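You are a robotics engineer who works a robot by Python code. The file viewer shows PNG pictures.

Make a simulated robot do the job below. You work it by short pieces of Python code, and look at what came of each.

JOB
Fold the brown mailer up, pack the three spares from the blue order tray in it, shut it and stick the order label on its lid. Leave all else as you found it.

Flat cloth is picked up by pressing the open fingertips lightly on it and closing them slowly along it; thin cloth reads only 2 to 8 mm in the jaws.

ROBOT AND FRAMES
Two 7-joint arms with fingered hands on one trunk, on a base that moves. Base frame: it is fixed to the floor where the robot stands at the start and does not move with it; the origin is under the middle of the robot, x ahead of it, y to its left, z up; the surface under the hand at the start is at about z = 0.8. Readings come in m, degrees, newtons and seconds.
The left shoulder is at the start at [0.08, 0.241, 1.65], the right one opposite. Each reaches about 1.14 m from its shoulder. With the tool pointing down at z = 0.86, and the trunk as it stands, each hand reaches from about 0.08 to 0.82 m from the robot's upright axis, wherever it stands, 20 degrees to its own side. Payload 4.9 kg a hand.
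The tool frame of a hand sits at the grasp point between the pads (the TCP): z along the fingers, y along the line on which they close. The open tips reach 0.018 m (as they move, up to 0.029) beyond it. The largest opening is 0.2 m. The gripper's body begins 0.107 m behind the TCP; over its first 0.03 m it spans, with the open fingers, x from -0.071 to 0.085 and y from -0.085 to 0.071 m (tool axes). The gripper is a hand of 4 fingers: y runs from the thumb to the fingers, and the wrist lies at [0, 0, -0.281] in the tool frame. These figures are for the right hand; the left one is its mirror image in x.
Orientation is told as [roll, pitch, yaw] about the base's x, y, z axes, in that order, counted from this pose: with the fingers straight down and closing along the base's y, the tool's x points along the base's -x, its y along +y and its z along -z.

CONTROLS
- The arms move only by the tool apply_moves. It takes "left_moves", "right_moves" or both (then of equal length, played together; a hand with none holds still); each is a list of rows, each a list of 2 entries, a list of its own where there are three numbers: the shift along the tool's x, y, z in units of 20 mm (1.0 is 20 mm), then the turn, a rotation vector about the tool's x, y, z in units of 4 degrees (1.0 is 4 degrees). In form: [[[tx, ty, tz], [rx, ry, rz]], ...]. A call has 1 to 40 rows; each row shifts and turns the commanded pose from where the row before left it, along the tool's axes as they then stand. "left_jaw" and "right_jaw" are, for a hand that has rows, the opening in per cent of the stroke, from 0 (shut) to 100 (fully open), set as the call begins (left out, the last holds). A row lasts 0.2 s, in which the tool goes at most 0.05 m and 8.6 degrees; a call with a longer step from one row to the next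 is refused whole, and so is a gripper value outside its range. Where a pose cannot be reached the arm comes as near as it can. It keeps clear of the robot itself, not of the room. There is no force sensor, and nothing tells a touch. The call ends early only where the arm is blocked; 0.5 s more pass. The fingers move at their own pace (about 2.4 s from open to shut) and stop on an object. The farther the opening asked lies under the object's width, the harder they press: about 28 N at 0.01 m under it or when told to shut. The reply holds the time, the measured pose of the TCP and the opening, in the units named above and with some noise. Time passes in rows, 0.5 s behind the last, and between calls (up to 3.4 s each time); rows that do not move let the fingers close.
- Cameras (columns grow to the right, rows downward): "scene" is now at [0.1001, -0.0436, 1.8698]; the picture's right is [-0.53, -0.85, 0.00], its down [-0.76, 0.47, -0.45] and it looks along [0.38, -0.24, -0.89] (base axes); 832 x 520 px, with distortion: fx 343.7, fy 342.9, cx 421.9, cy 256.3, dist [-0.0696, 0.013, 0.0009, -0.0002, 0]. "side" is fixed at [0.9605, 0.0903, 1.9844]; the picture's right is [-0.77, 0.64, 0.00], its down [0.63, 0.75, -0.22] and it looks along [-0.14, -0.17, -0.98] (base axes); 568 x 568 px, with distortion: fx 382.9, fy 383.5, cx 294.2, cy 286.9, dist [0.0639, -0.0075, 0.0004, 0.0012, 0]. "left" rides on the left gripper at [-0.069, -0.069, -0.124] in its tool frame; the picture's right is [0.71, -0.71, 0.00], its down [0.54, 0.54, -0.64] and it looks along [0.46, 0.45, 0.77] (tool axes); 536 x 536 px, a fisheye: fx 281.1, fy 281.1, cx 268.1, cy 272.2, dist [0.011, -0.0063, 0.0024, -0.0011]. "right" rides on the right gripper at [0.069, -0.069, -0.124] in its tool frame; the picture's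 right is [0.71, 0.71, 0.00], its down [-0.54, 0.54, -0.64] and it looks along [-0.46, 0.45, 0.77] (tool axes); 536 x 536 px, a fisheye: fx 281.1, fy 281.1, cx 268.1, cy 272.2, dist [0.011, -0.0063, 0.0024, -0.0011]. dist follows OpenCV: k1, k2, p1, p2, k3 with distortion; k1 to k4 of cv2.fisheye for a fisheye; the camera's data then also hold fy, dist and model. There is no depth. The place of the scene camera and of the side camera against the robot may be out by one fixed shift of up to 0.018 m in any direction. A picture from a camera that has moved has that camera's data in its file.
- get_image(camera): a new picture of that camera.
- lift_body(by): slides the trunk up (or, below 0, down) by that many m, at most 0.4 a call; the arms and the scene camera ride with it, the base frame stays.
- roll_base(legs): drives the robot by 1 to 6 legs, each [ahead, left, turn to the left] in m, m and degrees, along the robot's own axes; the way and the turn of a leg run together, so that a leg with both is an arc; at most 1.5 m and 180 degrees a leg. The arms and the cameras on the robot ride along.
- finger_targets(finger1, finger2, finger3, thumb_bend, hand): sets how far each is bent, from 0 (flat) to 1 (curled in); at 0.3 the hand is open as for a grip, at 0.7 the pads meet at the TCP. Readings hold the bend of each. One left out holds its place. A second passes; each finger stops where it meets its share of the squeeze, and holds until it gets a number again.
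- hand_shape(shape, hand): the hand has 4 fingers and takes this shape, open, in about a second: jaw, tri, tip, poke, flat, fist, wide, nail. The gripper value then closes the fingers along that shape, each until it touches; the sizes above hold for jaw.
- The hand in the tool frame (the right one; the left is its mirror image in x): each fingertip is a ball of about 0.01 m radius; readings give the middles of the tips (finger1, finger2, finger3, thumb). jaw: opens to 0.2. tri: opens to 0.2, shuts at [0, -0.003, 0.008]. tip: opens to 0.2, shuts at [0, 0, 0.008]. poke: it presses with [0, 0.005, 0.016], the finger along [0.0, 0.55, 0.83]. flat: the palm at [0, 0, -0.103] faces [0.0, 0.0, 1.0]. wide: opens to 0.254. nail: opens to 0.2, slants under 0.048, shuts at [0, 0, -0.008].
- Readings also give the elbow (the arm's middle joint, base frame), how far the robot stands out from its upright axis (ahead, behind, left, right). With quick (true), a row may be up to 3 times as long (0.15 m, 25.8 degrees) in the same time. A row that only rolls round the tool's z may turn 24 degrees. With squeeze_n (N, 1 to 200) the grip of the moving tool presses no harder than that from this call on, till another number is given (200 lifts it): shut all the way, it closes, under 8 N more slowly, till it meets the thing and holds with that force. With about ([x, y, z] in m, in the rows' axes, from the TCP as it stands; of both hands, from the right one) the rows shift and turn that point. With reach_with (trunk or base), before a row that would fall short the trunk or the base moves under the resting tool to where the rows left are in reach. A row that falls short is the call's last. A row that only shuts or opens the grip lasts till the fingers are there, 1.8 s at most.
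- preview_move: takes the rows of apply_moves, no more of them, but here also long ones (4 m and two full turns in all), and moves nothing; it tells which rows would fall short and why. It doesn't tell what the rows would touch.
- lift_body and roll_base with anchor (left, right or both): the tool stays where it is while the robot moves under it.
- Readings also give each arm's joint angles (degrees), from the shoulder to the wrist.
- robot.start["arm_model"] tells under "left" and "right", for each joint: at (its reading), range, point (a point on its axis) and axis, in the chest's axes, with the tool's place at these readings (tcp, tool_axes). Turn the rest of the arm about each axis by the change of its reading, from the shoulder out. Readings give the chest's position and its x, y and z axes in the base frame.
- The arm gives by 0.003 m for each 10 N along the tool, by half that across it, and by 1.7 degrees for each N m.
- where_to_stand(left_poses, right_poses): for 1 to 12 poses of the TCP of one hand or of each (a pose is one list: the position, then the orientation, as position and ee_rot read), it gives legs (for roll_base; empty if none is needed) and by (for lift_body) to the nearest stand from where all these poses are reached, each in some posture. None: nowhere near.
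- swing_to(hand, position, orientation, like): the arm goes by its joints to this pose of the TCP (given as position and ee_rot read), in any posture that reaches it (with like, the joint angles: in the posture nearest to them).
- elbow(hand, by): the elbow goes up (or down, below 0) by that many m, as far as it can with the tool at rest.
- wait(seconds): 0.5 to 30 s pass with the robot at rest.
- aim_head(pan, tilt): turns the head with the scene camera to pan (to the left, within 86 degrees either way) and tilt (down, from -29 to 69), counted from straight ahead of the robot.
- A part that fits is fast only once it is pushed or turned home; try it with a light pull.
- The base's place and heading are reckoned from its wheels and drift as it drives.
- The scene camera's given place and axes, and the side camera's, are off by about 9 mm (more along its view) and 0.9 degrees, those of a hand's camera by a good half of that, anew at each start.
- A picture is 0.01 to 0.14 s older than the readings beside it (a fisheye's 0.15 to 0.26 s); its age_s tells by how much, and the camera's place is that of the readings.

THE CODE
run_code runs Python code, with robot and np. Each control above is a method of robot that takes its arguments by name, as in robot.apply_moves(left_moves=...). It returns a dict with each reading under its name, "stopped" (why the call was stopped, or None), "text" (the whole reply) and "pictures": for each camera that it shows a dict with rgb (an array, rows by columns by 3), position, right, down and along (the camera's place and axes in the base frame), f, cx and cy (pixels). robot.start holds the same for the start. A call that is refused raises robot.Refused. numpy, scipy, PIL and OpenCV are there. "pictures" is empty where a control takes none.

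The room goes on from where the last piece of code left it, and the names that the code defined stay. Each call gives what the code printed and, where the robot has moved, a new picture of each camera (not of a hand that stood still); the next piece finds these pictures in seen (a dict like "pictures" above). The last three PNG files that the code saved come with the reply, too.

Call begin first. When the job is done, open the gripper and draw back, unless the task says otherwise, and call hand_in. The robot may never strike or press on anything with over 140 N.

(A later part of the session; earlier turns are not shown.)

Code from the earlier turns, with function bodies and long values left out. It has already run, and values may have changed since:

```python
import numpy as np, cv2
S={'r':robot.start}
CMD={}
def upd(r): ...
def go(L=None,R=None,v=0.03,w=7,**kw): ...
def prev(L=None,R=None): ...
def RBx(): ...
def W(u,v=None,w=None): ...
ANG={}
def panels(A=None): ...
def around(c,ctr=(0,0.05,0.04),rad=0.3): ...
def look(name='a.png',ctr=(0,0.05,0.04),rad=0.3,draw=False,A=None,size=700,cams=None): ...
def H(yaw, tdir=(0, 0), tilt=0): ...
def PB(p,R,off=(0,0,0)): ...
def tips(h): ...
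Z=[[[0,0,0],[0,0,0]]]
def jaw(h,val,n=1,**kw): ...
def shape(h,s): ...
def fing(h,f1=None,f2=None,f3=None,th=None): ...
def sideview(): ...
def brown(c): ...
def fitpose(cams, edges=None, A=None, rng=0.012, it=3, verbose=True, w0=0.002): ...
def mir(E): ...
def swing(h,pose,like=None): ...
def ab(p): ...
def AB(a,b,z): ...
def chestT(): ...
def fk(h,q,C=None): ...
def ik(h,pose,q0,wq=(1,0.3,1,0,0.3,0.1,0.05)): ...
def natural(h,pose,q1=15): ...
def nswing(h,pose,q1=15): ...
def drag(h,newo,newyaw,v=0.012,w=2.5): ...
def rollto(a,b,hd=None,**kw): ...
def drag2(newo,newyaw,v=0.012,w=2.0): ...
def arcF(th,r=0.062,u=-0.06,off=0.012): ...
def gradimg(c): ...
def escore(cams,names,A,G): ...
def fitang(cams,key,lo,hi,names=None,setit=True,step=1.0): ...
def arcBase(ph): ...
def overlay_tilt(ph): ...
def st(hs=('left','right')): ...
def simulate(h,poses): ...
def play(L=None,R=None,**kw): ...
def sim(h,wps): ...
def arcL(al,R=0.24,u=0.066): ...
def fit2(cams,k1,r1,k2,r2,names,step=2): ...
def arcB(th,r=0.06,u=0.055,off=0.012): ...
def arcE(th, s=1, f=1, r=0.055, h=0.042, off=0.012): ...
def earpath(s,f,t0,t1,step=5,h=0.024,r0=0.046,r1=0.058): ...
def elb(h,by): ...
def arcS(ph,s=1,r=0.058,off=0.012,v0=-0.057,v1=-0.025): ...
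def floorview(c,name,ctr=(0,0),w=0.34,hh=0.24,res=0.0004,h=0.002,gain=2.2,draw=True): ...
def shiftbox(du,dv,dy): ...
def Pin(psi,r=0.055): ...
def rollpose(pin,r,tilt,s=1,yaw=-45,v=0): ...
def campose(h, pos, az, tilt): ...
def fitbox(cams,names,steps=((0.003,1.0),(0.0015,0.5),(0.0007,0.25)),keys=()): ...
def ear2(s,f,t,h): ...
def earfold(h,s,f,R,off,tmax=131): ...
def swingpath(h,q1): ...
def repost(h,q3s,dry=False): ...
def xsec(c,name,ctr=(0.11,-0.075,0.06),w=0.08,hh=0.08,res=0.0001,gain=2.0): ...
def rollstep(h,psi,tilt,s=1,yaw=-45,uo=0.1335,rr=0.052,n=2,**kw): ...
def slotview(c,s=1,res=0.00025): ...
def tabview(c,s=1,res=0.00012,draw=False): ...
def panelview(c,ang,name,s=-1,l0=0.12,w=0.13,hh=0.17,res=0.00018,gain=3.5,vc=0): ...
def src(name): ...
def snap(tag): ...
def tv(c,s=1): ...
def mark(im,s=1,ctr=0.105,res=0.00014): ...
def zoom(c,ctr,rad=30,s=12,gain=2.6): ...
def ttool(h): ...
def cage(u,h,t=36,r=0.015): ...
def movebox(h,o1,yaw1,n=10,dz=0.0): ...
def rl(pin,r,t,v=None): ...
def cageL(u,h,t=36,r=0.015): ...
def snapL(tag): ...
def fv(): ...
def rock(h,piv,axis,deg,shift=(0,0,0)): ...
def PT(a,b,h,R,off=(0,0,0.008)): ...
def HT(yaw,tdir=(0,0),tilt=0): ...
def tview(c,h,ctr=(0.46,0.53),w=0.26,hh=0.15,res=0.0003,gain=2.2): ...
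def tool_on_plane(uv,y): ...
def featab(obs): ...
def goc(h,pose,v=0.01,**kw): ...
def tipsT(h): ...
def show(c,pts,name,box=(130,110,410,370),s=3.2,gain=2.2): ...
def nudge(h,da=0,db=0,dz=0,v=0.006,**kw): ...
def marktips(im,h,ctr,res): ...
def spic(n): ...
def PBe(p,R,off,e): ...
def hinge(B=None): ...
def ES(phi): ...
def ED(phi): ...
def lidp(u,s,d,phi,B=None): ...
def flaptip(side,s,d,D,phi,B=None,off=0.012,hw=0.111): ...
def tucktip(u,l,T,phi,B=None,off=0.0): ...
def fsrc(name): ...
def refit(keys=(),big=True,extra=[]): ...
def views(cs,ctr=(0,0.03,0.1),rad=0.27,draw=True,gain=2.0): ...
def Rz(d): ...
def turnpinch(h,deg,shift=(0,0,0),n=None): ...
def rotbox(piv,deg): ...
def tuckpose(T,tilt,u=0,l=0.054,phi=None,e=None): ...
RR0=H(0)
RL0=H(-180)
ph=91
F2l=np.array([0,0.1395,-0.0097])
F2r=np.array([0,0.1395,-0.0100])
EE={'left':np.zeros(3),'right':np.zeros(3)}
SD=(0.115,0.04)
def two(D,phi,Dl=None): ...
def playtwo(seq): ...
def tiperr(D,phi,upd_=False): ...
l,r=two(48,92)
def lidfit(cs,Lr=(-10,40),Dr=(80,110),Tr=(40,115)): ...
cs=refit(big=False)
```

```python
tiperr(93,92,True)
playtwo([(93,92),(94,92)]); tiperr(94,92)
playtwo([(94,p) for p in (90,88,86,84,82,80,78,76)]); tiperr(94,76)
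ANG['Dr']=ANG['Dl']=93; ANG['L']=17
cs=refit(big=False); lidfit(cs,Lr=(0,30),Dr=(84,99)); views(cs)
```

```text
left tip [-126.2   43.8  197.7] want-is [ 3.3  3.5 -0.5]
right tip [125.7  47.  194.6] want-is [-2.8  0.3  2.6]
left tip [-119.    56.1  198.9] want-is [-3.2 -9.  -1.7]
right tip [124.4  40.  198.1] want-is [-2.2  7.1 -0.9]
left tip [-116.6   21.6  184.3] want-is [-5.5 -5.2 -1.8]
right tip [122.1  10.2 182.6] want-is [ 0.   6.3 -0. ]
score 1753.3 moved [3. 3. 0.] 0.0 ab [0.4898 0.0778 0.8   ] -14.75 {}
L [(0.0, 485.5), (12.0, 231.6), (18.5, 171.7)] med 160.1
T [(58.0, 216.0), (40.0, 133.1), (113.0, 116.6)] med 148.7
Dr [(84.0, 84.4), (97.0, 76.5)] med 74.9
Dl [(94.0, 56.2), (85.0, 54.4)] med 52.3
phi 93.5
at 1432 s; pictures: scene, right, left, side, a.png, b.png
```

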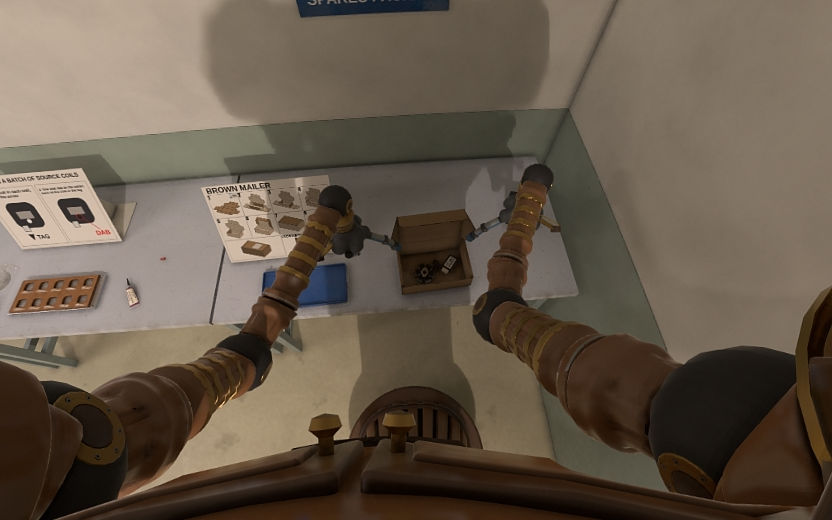

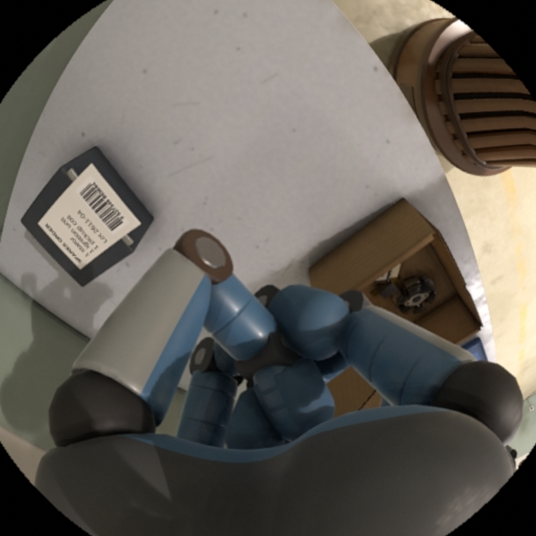

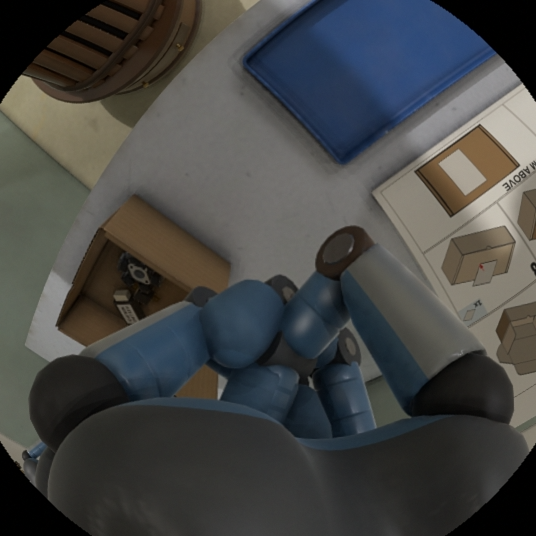

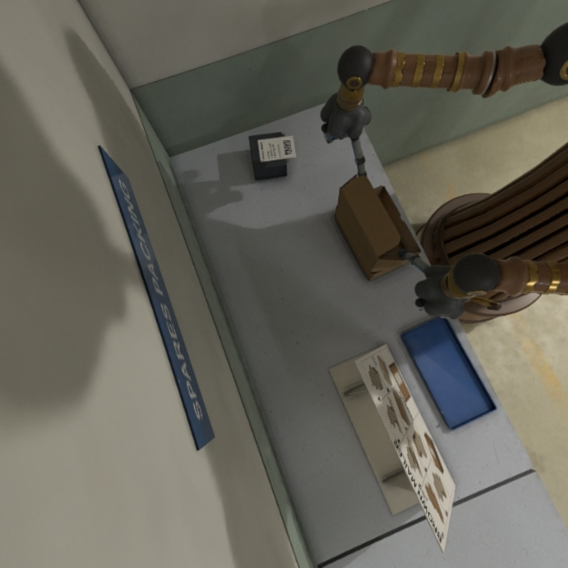

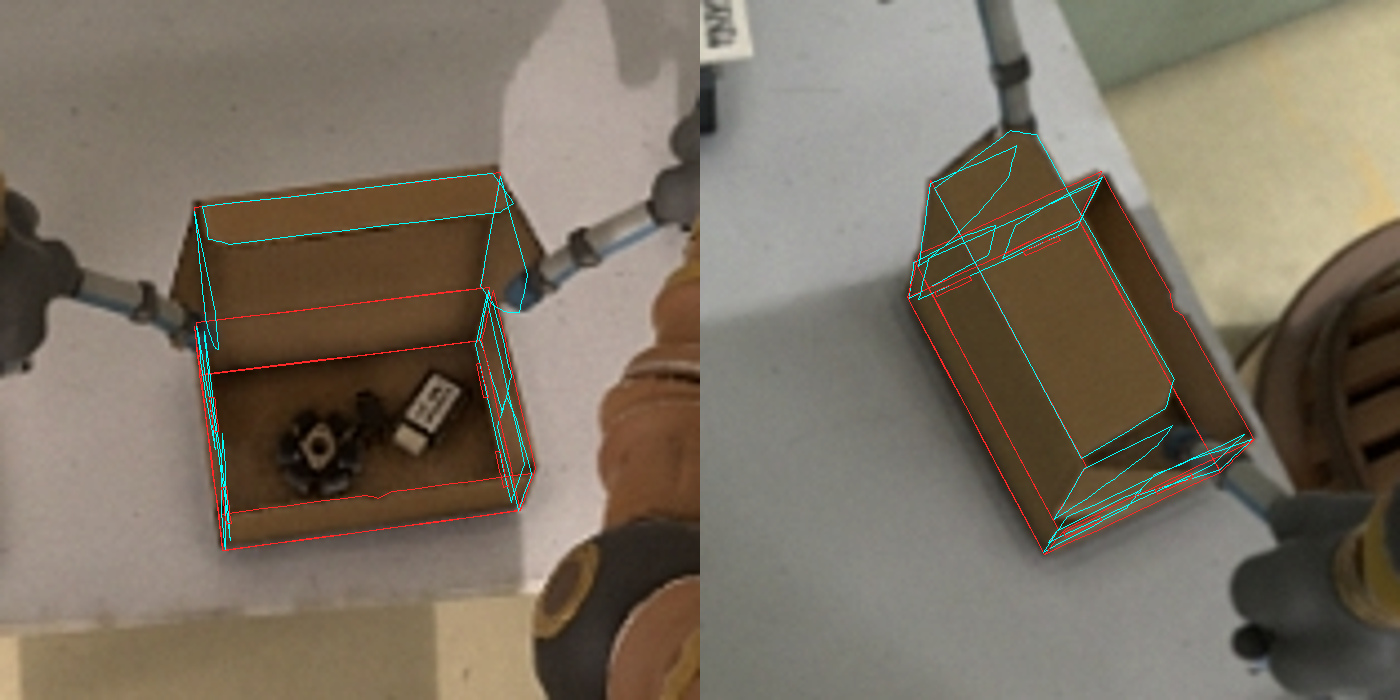

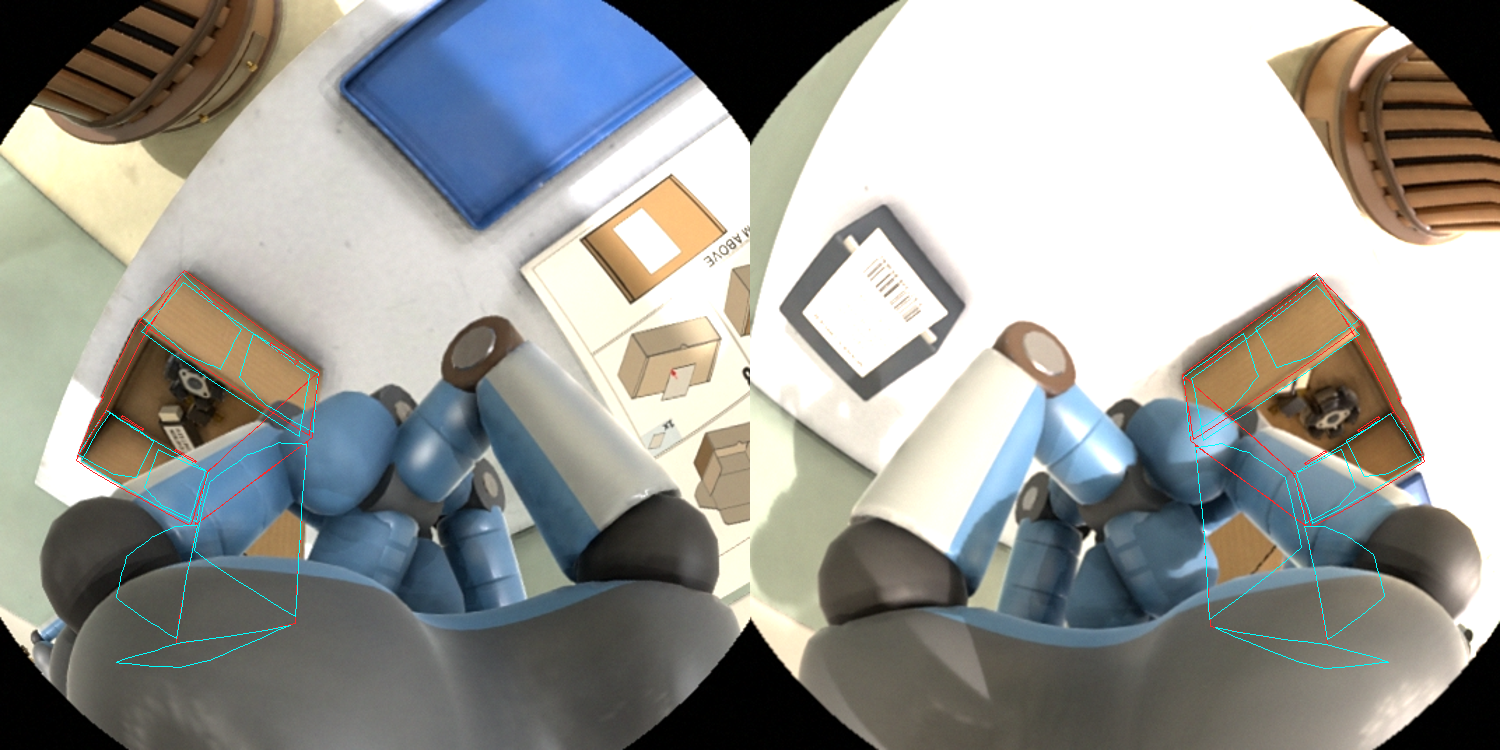

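```python
pl,Rl=CMD['left']; pr,Rr=CMD['right']; Rb=RBx()
go(L=[(pl+Rb@np.array([-0.005,-0.012,0]),Rl),(pl+Rb@np.array([-0.07,-0.012,0.0]),Rl),(pl+Rb@np.array([-0.03,0.0,0.12]),Rl)][:2],
   R=[(pr+Rb@np.array([0.005,-0.008,0]),Rr),(pr+Rb@np.array([0.07,-0.008,0]),Rr)],v=0.01)
go(L=[(pl+Rb@np.array([-0.04,0.0,0.13]),Rl)],R=[(pr+Rb@np.array([0.04,0.0,0.13]),Rr)],v=0.025)
for h in ('left','right'):
    shape(h,'jaw')
upd(robot.apply_moves(left_moves=Z*8,right_moves=Z*8,left_jaw=25,right_jaw=25))
for h in ('left','right'):
    fing(h,f1=1.0,f3=1.0); 
upd(robot.wait(seconds=1.0))
for h in ('left','right'): print(h,np.round(np.array(S['r'][h+'_fingertips'])*1000),S['r'][h+'_bend'])
ANG['Dr']=ANG['Dl']=60; ANG['L']=0
cs=refit(big=False); lidfit(cs,Lr=(-10,30),Dr=(45,85)); views(cs); st()
```

```text
left [[ -7.   1.  -8.]
 [ -0.  35.   8.]
 [  7.   1.  -7.]
 [  1. -34.   8.]] [0.75, 0.6, 0.75, 0.6]
right [[  7.   0.  -7.]
 [ -1.  34.   9.]
 [ -6.   0.  -7.]
 [ -0. -35.   8.]] [0.75, 0.6, 0.75, 0.6]
score 1699.1 moved [-2.3 -1.6  0. ] -1.0 ab [0.4882 0.08   0.8   ] -15.75 {}
L [(-1.0, 718.1), (11.5, 340.5), (15.0, 326.4)] med 307.6
T [(60.0, 249.8), (40.0, 216.2), (85.0, 184.9)] med 184.3
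Dr [(65.0, 144.9)] med 109.9
Dl [(68.0, 145.0)] med 109.5
phi 94.5
L tcpB [-0.3008  0.0105  0.3017] err [-3.6 -2.  -0.4] [0.  0.  0.2] w 0.0235 q [  42   20  -58   98   17 -108  -64] elb ab [0.1  0.52 1.29]
   tips [[-300, 3, 309], [-266, 11, 294], [-300, 17, 309], [-335, 11, 293]] [0.75, 0.6, 0.75, 0.6]
R tcpB [0.2985 0.0222 0.3037] err [ 0.5 -1.   0.3] [ 0.  -0.1  0. ] w 0.0236 q [ -20   29   51   85  -23 -104 -128] elb ab [0.17 0.   1.33]
   tips [[299, 16, 311], [264, 22, 295], [298, 29, 311], [333, 23, 296]] [0.75, 0.6, 0.75, 0.6]
at 1448 s; pictures: scene, right, left, side, a.png, b.png
```

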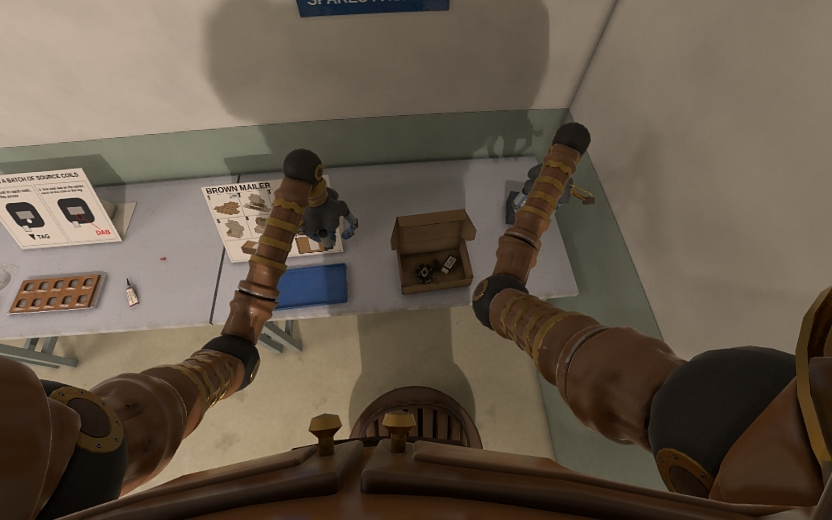

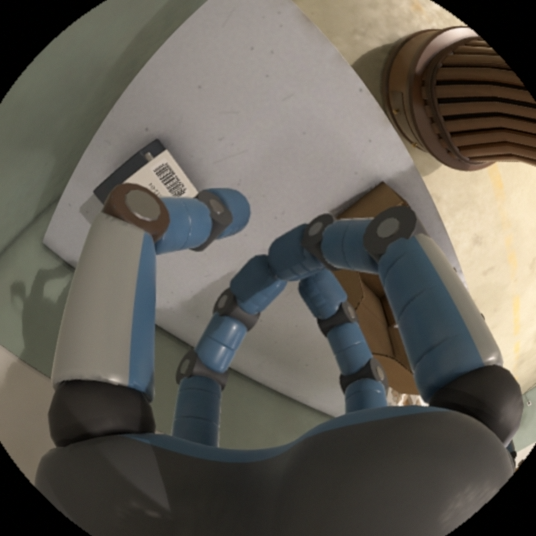

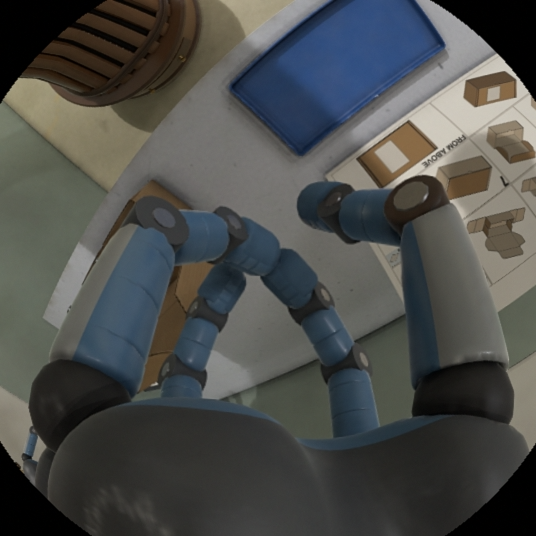

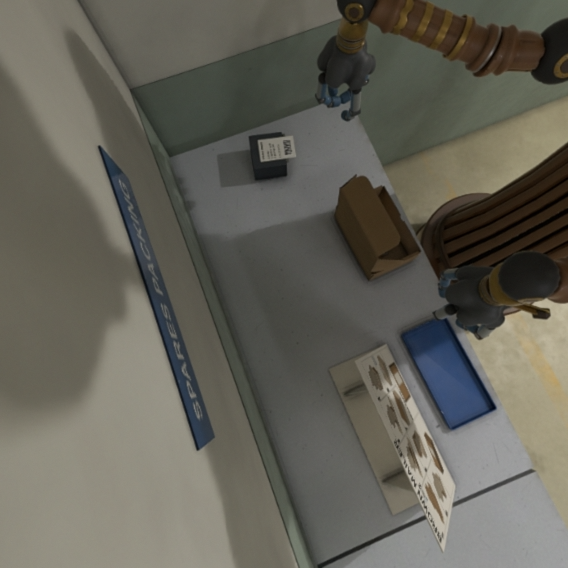

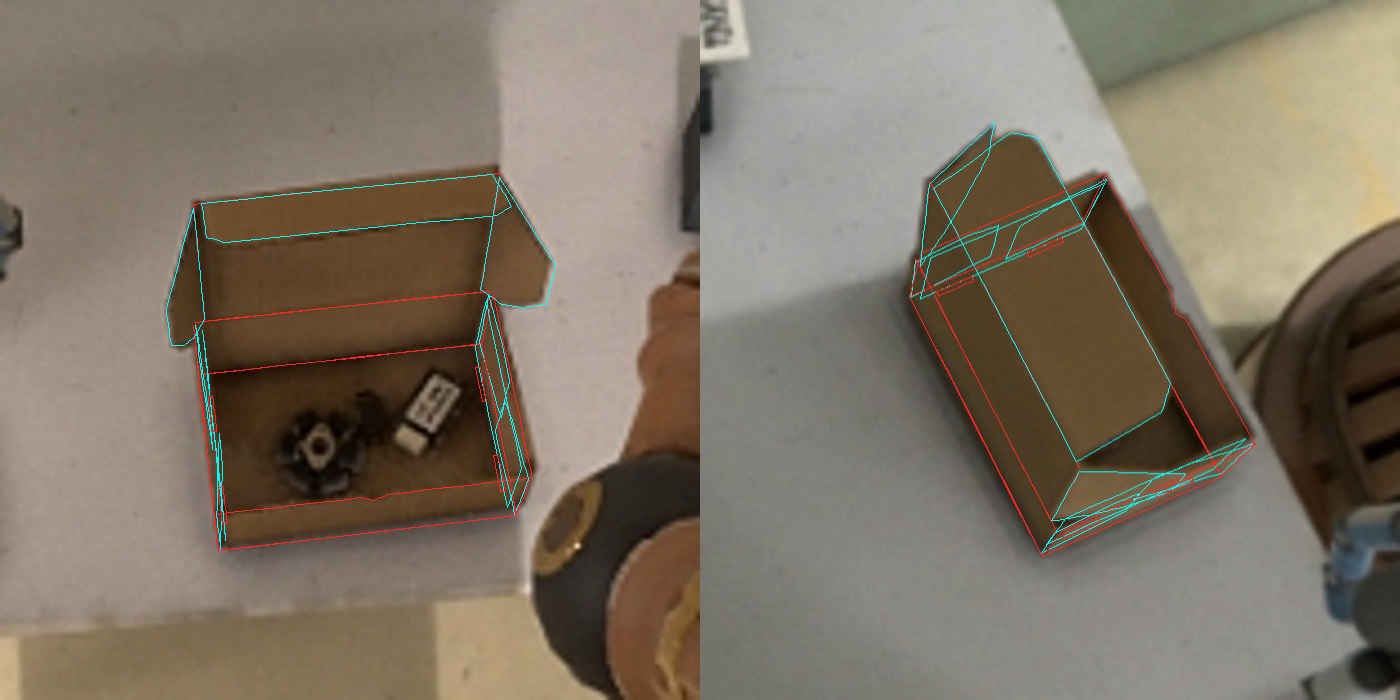

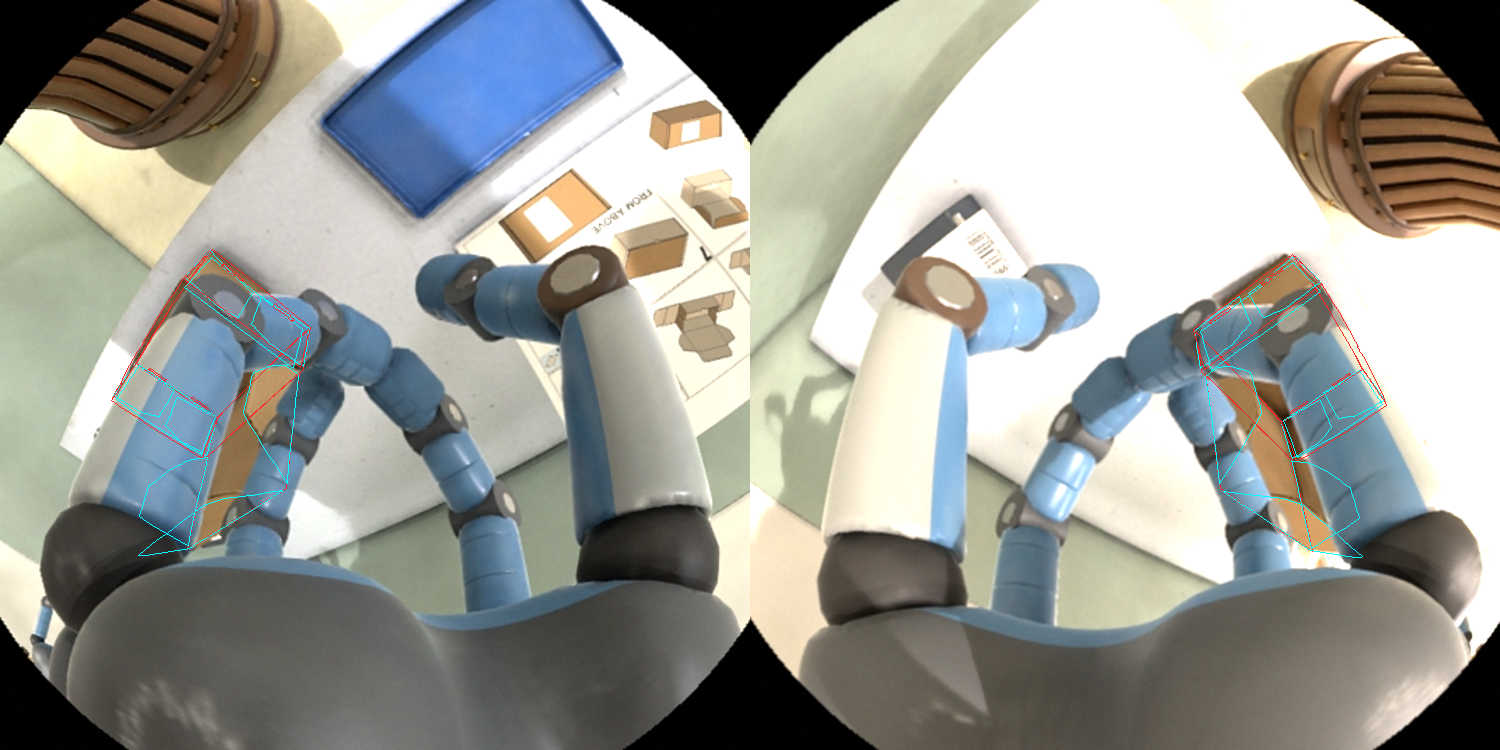

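```python
for h in ('left','right'):
    fing(h,f1=0.0,f3=0.33)
upd(robot.wait(seconds=1.0))
for h in ('left','right'): print(h,np.round(np.array(S['r'][h+'_fingertips'])*1000).tolist(),S['r'][h+'_bend'])
UU=np.array([1.,0,0]); nz=lambda x:x/np.linalg.norm(x)
TA=np.array([0,-0.0345,0.008]); TBk=np.array([0,0.0345,0.008])
def cornerR(side,pho,al):
    y=nz(-side*0.045*UU-0.053*ED(pho)); g=nz(-side*0.053*UU+0.045*ED(pho)); a=np.radians(al)
    z=-np.cos(a)*ES(pho)+np.sin(a)*g
    return np.column_stack([np.cross(y,z),y,z])
def cornerB(side,D,phi,gap=0.0,s=0.112,al=46,pho=None,du=0.0):
    if pho is None: pho=62+0.65*(phi-62)
    R=cornerR(side,pho,al); ab_=R@(TBk-TA)
    dA=-0.013-gap-ab_@ED(phi); sA=s-0.5*(ab_@ES(phi)); t=np.radians(D)
    A=lidp(side*(0.111+du+(0.014+dA*np.cos(t))/np.sin(t)),sA,dA,phi)
    return A-R@TA,R,A,A+ab_
def corner(side,*a,**k):
    p,R,A,Bk=cornerB(side,*a,**k); return (W(p)+EE['right' if side>0 else 'left'],RBx()@R)
def fingerpts(side):
    prof={'g':[(0.048,-0.115),(0.069,-0.047),(0.053,-0.013),(0.0345,0.008)],'o':[(0.048,-0.115),(0.14,-0.01)],'m':[(0.048,-0.115),(0.098,-0.06),(0.105,0.008)]}
    out={}
    for n,d,k in (('B',(0,1),'g'),('A',(0,-1),'g'),('f1',(side,0),'o'),('f3',(-side,0),'m')):
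        P=np.array([(d[0]*r,d[1]*r,z) for r,z in prof[k]]); out[n]=np.vstack([np.linspace(P[i],P[i+1],8) for i in range(len(P)-1)])
    out['cam']=np.array([[0.069*side,-0.069,-0.124]]); out['palm']=np.array([[0.06*np.cos(t),0.06*np.sin(t),-0.115] for t in np.linspace(0,6.28,16)])
    return out
def polyd(P,poly):
    n=nz(np.cross(poly[1]-poly[0],poly[2]-poly[0])); d=(P-poly[0])@n; Q=P-d[:,None]*n; ins=np.ones(len(P),bool); best=np.full(len(P),9.)
    c=poly.mean(0)
    for i in range(len(poly)):
        a,b=poly[i],poly[(i+1)%len(poly)]; m=np.cross(n,b-a); m*=np.sign((c-a)@m); ins&=((Q-a)@m>=0)
        t=np.clip((P-a)@(b-a)/((b-a)@(b-a)),0,1); best=np.minimum(best,np.linalg.norm(P-a-t[:,None]*(b-a),axis=1))
    return np.where(ins,np.abs(d),best)
def clear(side,p,R,A,names=('L','T','Dr','Dl','Sr','Sl','B','F'),fp=None):
    pn=panels(A); o={}
    for n,P in (fp or fingerpts(side)).items():
        X=P@R.T+p; ds={k:polyd(X,pn[k]).min() for k in names}; k=min(ds,key=ds.get); o[n]=(k,int(round(ds[k]*1000)))
    return o
EE={'left':np.zeros(3),'right':np.zeros(3)}
for D,phi in ((60,93),(80,93),(93,90),(93,75),(93,60),(93,48),(93,38)):
    p,R,A,Bk=cornerB(1,D,phi); print(D,phi,np.round(A,3),np.round(Bk,3),np.round(R[:,2],2),clear(1,p,R,{'L':93.5-phi,'Dr':D,'Dl':D,'T':60}))
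fsrc('prev'); fsrc('sim')
```

```text
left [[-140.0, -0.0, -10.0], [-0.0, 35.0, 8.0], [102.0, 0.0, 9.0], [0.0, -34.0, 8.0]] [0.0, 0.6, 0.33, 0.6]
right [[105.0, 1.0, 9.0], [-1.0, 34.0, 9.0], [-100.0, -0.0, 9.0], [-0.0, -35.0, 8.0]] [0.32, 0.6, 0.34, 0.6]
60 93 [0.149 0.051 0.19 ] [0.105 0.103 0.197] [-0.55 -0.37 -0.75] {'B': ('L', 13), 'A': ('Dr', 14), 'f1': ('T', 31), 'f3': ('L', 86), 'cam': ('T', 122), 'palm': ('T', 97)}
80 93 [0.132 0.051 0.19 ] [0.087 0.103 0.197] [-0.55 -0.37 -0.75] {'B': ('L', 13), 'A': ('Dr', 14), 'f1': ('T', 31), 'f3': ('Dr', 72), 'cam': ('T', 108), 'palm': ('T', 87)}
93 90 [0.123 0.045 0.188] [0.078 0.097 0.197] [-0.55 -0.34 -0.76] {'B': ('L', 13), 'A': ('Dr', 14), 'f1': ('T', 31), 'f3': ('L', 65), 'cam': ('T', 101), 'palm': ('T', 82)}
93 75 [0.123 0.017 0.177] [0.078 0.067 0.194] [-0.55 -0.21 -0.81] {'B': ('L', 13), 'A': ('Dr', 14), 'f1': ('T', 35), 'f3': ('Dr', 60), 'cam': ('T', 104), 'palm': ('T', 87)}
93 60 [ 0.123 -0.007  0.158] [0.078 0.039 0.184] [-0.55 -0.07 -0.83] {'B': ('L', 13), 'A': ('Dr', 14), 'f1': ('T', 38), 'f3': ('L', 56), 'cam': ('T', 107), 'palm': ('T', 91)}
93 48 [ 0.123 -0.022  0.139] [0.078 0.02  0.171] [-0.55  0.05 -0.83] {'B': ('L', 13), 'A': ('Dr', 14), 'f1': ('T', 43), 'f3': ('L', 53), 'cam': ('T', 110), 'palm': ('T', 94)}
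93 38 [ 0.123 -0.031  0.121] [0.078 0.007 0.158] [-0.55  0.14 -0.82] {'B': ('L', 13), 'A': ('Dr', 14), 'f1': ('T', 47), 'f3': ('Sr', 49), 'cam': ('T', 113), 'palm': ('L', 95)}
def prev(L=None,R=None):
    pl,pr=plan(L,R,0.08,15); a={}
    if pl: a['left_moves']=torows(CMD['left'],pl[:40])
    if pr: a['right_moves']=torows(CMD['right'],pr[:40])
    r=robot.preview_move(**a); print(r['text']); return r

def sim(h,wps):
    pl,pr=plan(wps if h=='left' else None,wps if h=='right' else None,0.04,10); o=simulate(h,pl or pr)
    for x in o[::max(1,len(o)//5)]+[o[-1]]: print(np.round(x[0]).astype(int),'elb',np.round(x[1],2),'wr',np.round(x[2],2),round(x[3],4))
at 1451 s; pictures: scene, right, left, side
```

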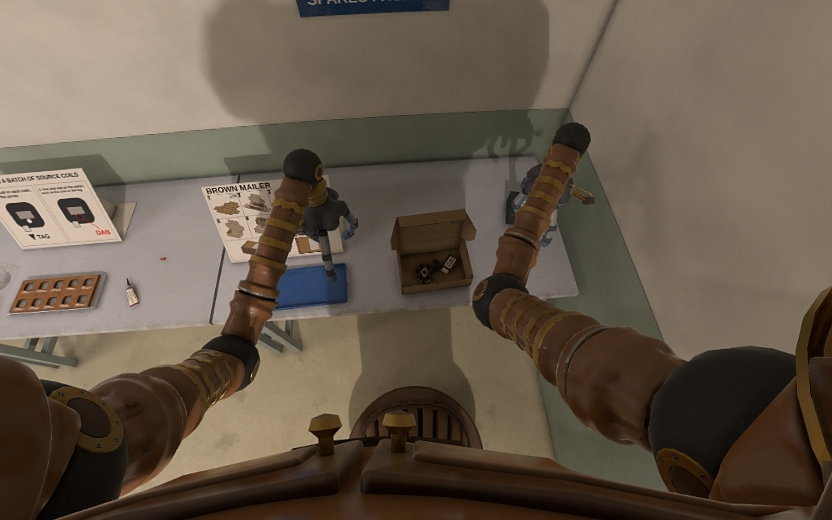

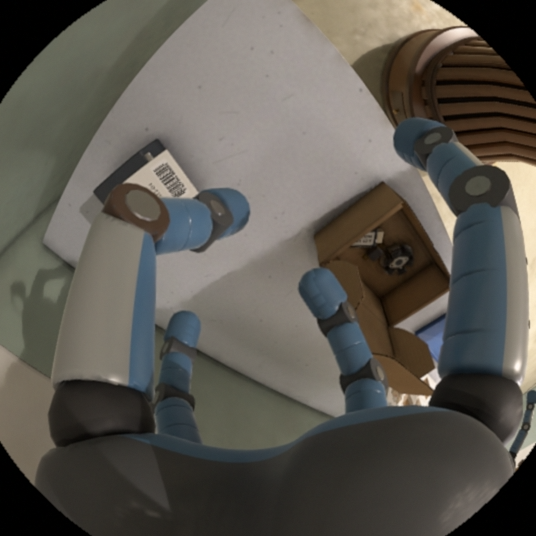

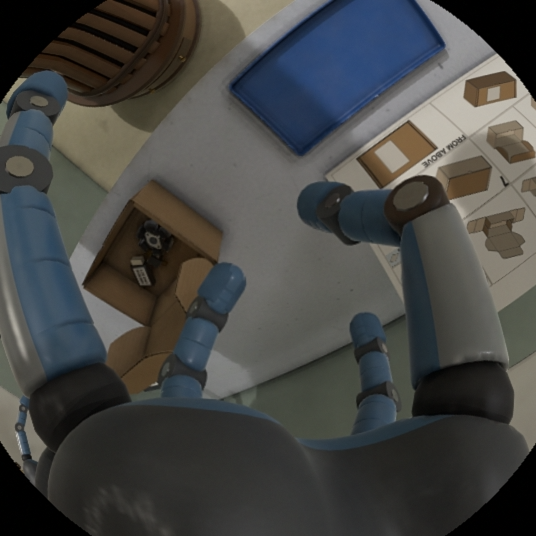

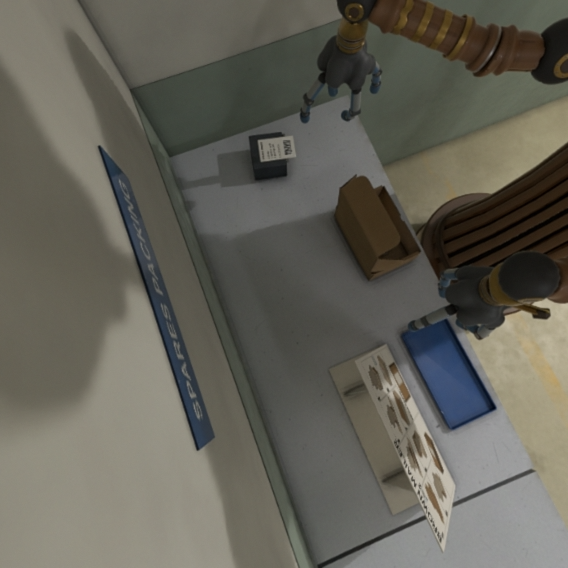

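```python
fing('right',f1=0.0); upd(robot.wait(seconds=0.6))
print(np.round(np.array(S['r']['right_fingertips'])*1000).tolist(),S['r']['right_bend'])
def off(pose,d): return (pose[0]+RBx()@np.array(d,float),pose[1])
WL=[off(corner(-1,62,94,gap=0.006),(-0.05,0.0,0.06)),corner(-1,62,94),corner(-1,93,92),corner(-1,93,70),corner(-1,93,45)]
WR=[off(corner(1,62,94,gap=0.006),(0.05,0.0,0.06)),corner(1,62,94),corner(1,93,92),corner(1,93,70),corner(1,93,45)]
r=prev(WL,WR)
sim('left',WL); sim('right',WR)
```

```text
[[138.0, 1.0, -10.0], [-1.0, 34.0, 9.0], [-102.0, 1.0, 8.0], [-0.0, -35.0, 8.0]] [0.07, 0.6, 0.33, 0.6]
left hand would fall short: row 6 (row 6: the arm is stretched; short by 0.012 m and 0.0 degrees; another posture of the arm reaches the last pose; with reach_with the robot looks for a place from which the rows are in reach)
right hand would fall short: row 5, 6, 7 (row 5: the arm is stretched; short by 0.029 m and 12.0 degrees; another posture of the arm reaches the last pose; with reach_with the robot looks for a place from which the rows are in reach)
left fingertips at the last pose, as now bent (base frame): [[0.385, -0.005, 1.005], [0.526, -0.001, 0.969], [0.605, 0.056, 0.924], [0.498, 0.053, 0.935]]
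right fingertips at the last pose, as now bent (base frame): [[0.365, -0.077, 1.005], [0.481, -0.154, 0.968], [0.52, -0.244, 0.924], [0.43, -0.186, 0.935]]
[  35   24  -53   91   25 -108  -56] elb [-0.01  0.52  1.31] wr [0.   0.38 1.38] 0.0
[  26   30  -44   77   37 -106  -44] elb [-0.    0.51  1.33] wr [0.   0.39 1.35] 0.0
[  18   35  -37   60   48 -102  -37] elb [-0.    0.5   1.36] wr [0.   0.4  1.32] 0.0
[ 11  42 -29  40  58 -95 -33] elb [-0.    0.47  1.39] wr [0.   0.42 1.27] 0.0
[  2  47 -27  21  60 -85 -40] elb [0.   0.42 1.42] wr [0.   0.37 1.22] 0.0062
[ 11  30 -36  57  56 -86 -27] elb [-0.    0.46  1.33] wr [0.01 0.32 1.24] 0.0444
[ 20  18 -39  71  44 -77 -34] elb [-0.    0.47  1.29] wr [0.   0.34 1.21] 0.0
[ 24  10 -40  78  37 -71 -39] elb [-0.    0.46  1.27] wr [0.   0.34 1.19] 0.0
[ -19   34   52   78  -27 -106 -121] elb [0.01 0.01 1.35] wr [ 0.02 -0.21  1.38] 0.0
[ -13   43   54   60  -32 -107 -106] elb [ 0.01 -0.01  1.39] wr [ 0.02 -0.22  1.35] 0.0
[  -4   53   57   35  -34 -104  -88] elb [ 0.02 -0.07  1.45] wr [ 0.03 -0.23  1.32] 0.0
[ 18  70  57   5 -40 -87 -59] elb [ 0.02 -0.22  1.57] wr [ 0.03 -0.34  1.43] 0.2033
[  -1   45   71   17  -27 -105  -77] elb [ 0.02 -0.08  1.4 ] wr [ 0.02 -0.17  1.13] 0.167
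[ 52  87  38   2 -58 -45 -34] elb [ 0.03 -0.42  1.71] wr [ 0.04 -0.75  1.67] 1.0468
[  52  124  -52    2 -148  -61   56] elb [ 0.03 -0.31  1.98] wr [ 0.04 -0.61  2.19] 1.5721
[   7  114  -97    2 -164 -106   48] elb [ 0.02 -0.07  1.88] wr [ 0.03 -0.16  2.05] 1.1197
at 1453 s; pictures: scene, right, side
```

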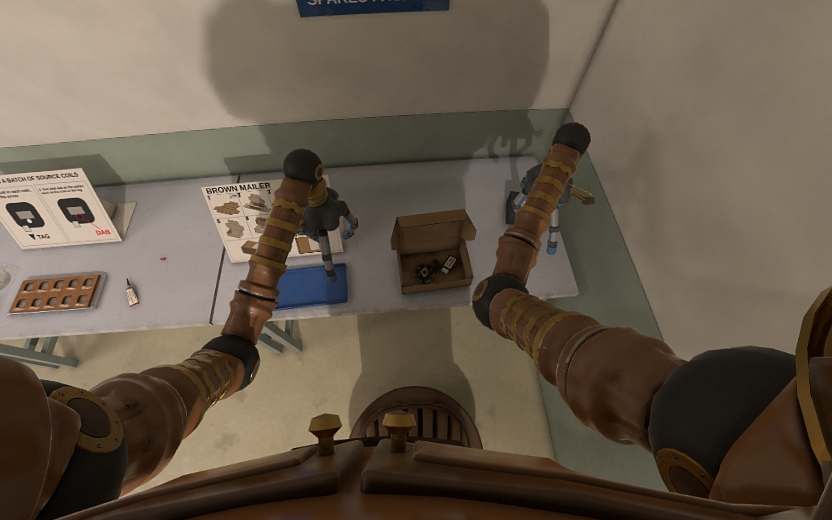

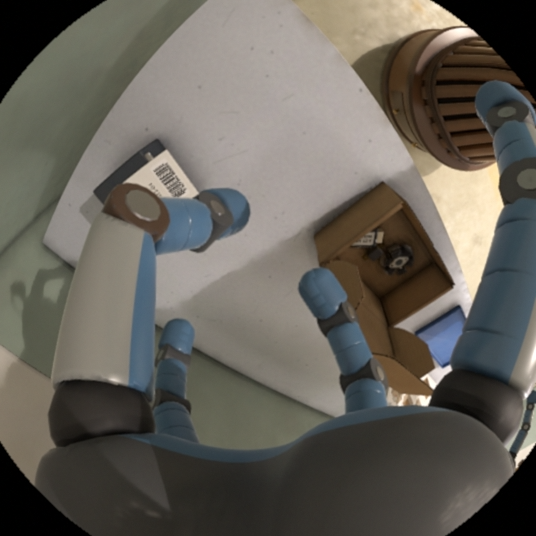

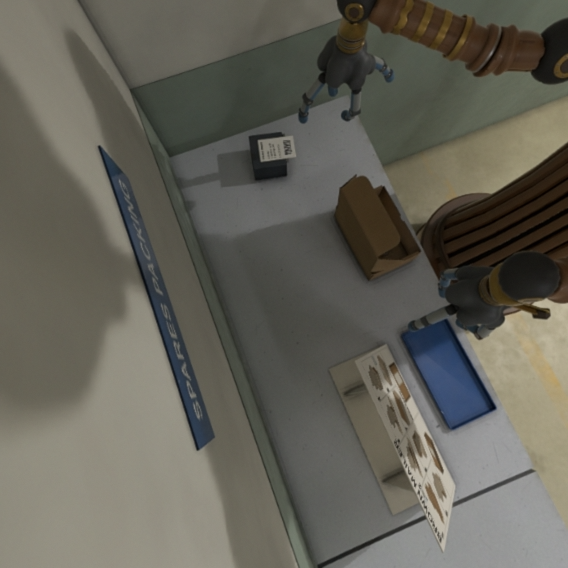

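```python
fsrc('rollto'); fsrc('upd'); fsrc('simulate')
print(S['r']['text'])
```

```text
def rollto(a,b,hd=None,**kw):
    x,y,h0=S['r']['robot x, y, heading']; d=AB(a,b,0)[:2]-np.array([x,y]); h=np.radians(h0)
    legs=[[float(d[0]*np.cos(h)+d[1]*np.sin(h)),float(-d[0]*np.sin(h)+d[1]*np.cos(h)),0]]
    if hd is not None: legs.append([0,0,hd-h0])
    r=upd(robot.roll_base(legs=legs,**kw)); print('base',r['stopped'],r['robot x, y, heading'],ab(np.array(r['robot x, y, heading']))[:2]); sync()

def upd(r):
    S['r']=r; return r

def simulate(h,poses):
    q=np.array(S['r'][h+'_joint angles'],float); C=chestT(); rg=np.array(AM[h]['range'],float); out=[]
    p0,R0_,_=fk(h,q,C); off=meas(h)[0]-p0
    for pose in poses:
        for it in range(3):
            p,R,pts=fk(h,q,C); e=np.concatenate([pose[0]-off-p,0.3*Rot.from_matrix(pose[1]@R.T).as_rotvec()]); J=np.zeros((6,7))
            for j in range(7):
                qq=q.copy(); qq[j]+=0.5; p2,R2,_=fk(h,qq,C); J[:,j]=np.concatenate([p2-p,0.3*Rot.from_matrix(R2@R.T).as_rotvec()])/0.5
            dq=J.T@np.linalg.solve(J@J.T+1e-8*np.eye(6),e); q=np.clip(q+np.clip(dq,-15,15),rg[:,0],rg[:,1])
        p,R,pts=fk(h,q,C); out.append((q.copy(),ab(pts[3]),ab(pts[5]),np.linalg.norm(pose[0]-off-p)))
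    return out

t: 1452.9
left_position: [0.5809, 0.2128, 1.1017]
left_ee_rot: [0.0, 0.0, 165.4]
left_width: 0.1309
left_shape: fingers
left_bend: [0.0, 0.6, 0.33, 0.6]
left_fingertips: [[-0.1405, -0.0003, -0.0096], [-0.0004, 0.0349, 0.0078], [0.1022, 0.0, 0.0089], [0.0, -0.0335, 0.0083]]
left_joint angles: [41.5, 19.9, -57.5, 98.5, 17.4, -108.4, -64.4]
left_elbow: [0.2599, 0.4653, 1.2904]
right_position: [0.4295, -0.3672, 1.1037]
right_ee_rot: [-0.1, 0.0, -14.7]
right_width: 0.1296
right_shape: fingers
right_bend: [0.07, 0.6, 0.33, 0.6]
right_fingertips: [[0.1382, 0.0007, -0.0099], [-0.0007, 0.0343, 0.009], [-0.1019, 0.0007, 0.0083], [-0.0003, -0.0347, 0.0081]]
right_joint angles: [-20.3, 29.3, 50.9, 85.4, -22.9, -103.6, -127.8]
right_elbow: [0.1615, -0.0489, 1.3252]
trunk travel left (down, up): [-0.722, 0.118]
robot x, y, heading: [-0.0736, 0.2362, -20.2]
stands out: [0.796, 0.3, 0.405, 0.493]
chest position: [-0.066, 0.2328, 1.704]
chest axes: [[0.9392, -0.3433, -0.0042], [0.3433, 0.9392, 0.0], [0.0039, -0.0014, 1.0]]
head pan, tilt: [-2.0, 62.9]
at 1453 s; pictures: none, as the robot has not moved
```

```python
rollto(-0.07,0.18,anchor='both')
upd(robot.aim_head(pan=-4,tilt=66))
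cs=refit(big=True); lidfit(cs,Lr=(-10,30),Dr=(45,85)); views(cs); st()
WL=[off(corner(-1,62,94,gap=0.006),(-0.05,0.0,0.06)),corner(-1,62,94),corner(-1,93,92),corner(-1,93,70),corner(-1,93,45)]
WR=[off(corner(1,62,94,gap=0.006),(0.05,0.0,0.06)),corner(1,62,94),corner(1,93,92),corner(1,93,70),corner(1,93,45)]
r=prev(WL,WR)
sim('left',WL); sim('right',WR)
```

```text
base None [0.0602, 0.1695, -20.1] [-0.16664775  0.17979812]
score 2274.0 moved [0.7 1.5 0. ] 1.5 ab [0.009  0.0795 0.8   ] -14.25 {}
L [(0.0, 812.7), (15.0, 555.2), (29.0, 263.5)] med 368.7
T [(60.0, 284.3), (40.0, 190.4), (105.0, 161.9)] med 180.6
Dr [(67.0, 129.0)] med 90.3
Dl [(66.0, 179.2), (85.0, 124.5)] med 118.9
phi 93.5
L tcpB [-0.2974  0.0185  0.3028] err [ 0.6  1.4 -0.1] [-0.1 -0.1 -0. ] w 0.1309 q [  58  -10  -56  119   -9 -113  -91] elb ab [-0.    0.36  1.26]
   tips [[-298, -122, 312], [-262, 18, 295], [-297, 121, 294], [-331, 19, 294]] [0.0, 0.6, 0.33, 0.6]
R tcpB [0.3004 0.0141 0.3053] err [-0.2  0.8  0.4] [-0.1  0.   0. ] w 0.1296 q [ -36    8   57  109   -7 -113 -120] elb ab [ 0.01 -0.05  1.27]
   tips [[299, -124, 315], [266, 15, 296], [301, 116, 297], [335, 14, 297]] [0.07, 0.6, 0.33, 0.6]
left hand would fall short: row 2, 3, 4, 5, 6, 7, 8 (row 2: joint 1, 6 at its end (1 is at the shoulder); short by 0.01 m and 4.0 degrees; another posture of the arm reaches the last pose; with reach_with the robot looks for a place from which the rows are in reach)
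left fingertips at the last pose, as now bent (base frame): [[0.386, -0.01, 1.004], [0.526, -0.003, 0.967], [0.605, 0.056, 0.922], [0.498, 0.05, 0.934]]
right fingertips at the last pose, as now bent (base frame): [[0.368, -0.082, 1.004], [0.486, -0.155, 0.967], [0.527, -0.244, 0.922], [0.436, -0.188, 0.934]]
[  62   -3  -63  114    2 -115  -76] elb [-0.    0.4   1.26] wr [0.   0.38 1.38] 0.0095
[  56   11  -65  103   28 -115  -47] elb [-0.    0.48  1.27] wr [0.   0.39 1.35] 0.0023
[  47   17  -58   91   44 -110  -31] elb [-0.    0.5   1.28] wr [0.   0.41 1.32] 0.0
[  40   20  -51   79   56 -104  -21] elb [-0.    0.5   1.29] wr [0.   0.42 1.27] 0.0
[ 33  21 -52  70  57 -94 -23] elb [-0.    0.49  1.3 ] wr [0.   0.38 1.21] 0.0
[ 39  12 -55  81  47 -91 -25] elb [-0.    0.46  1.27] wr [0.   0.35 1.22] 0.0
[ 52  -9 -52  94  26 -88 -45] elb [-0.    0.36  1.26] wr [0.   0.34 1.21] 0.0
[ 52 -19 -45  98  20 -82 -58] elb [0.   0.31 1.27] wr [0.   0.34 1.19] 0.0
[ -34   14   58  103  -12 -115 -116] elb [ 0.01 -0.02  1.28] wr [ 0.02 -0.21  1.38] 0.0048
[ -31   24   60   90  -20 -115 -108] elb [0.01 0.   1.31] wr [ 0.02 -0.22  1.35] 0.0256
[ -27   34   66   76  -27 -115  -98] elb [0.01 0.01 1.34] wr [ 0.03 -0.23  1.32] 0.0303
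[ -21   42   74   61  -33 -115  -85] elb [0.02 0.   1.38] wr [ 0.03 -0.24  1.27] 0.0216
[ -24   41   77   55  -31 -111  -82] elb [0.01 0.01 1.37] wr [ 0.02 -0.19  1.21] 0.0
[ -38   35   85   71  -22 -112  -86] elb [0.01 0.06 1.34] wr [ 0.02 -0.17  1.22] 0.0
[ -58   28  102   86   -7 -107  -95] elb [0.01 0.09 1.31] wr [ 0.02 -0.18  1.21] 0.0
[ -68   27  114   91    0 -103 -101] elb [0.01 0.1  1.3 ] wr [ 0.02 -0.18  1.19] 0.0
at 1458 s; pictures: scene, side, a.png, b.png
```

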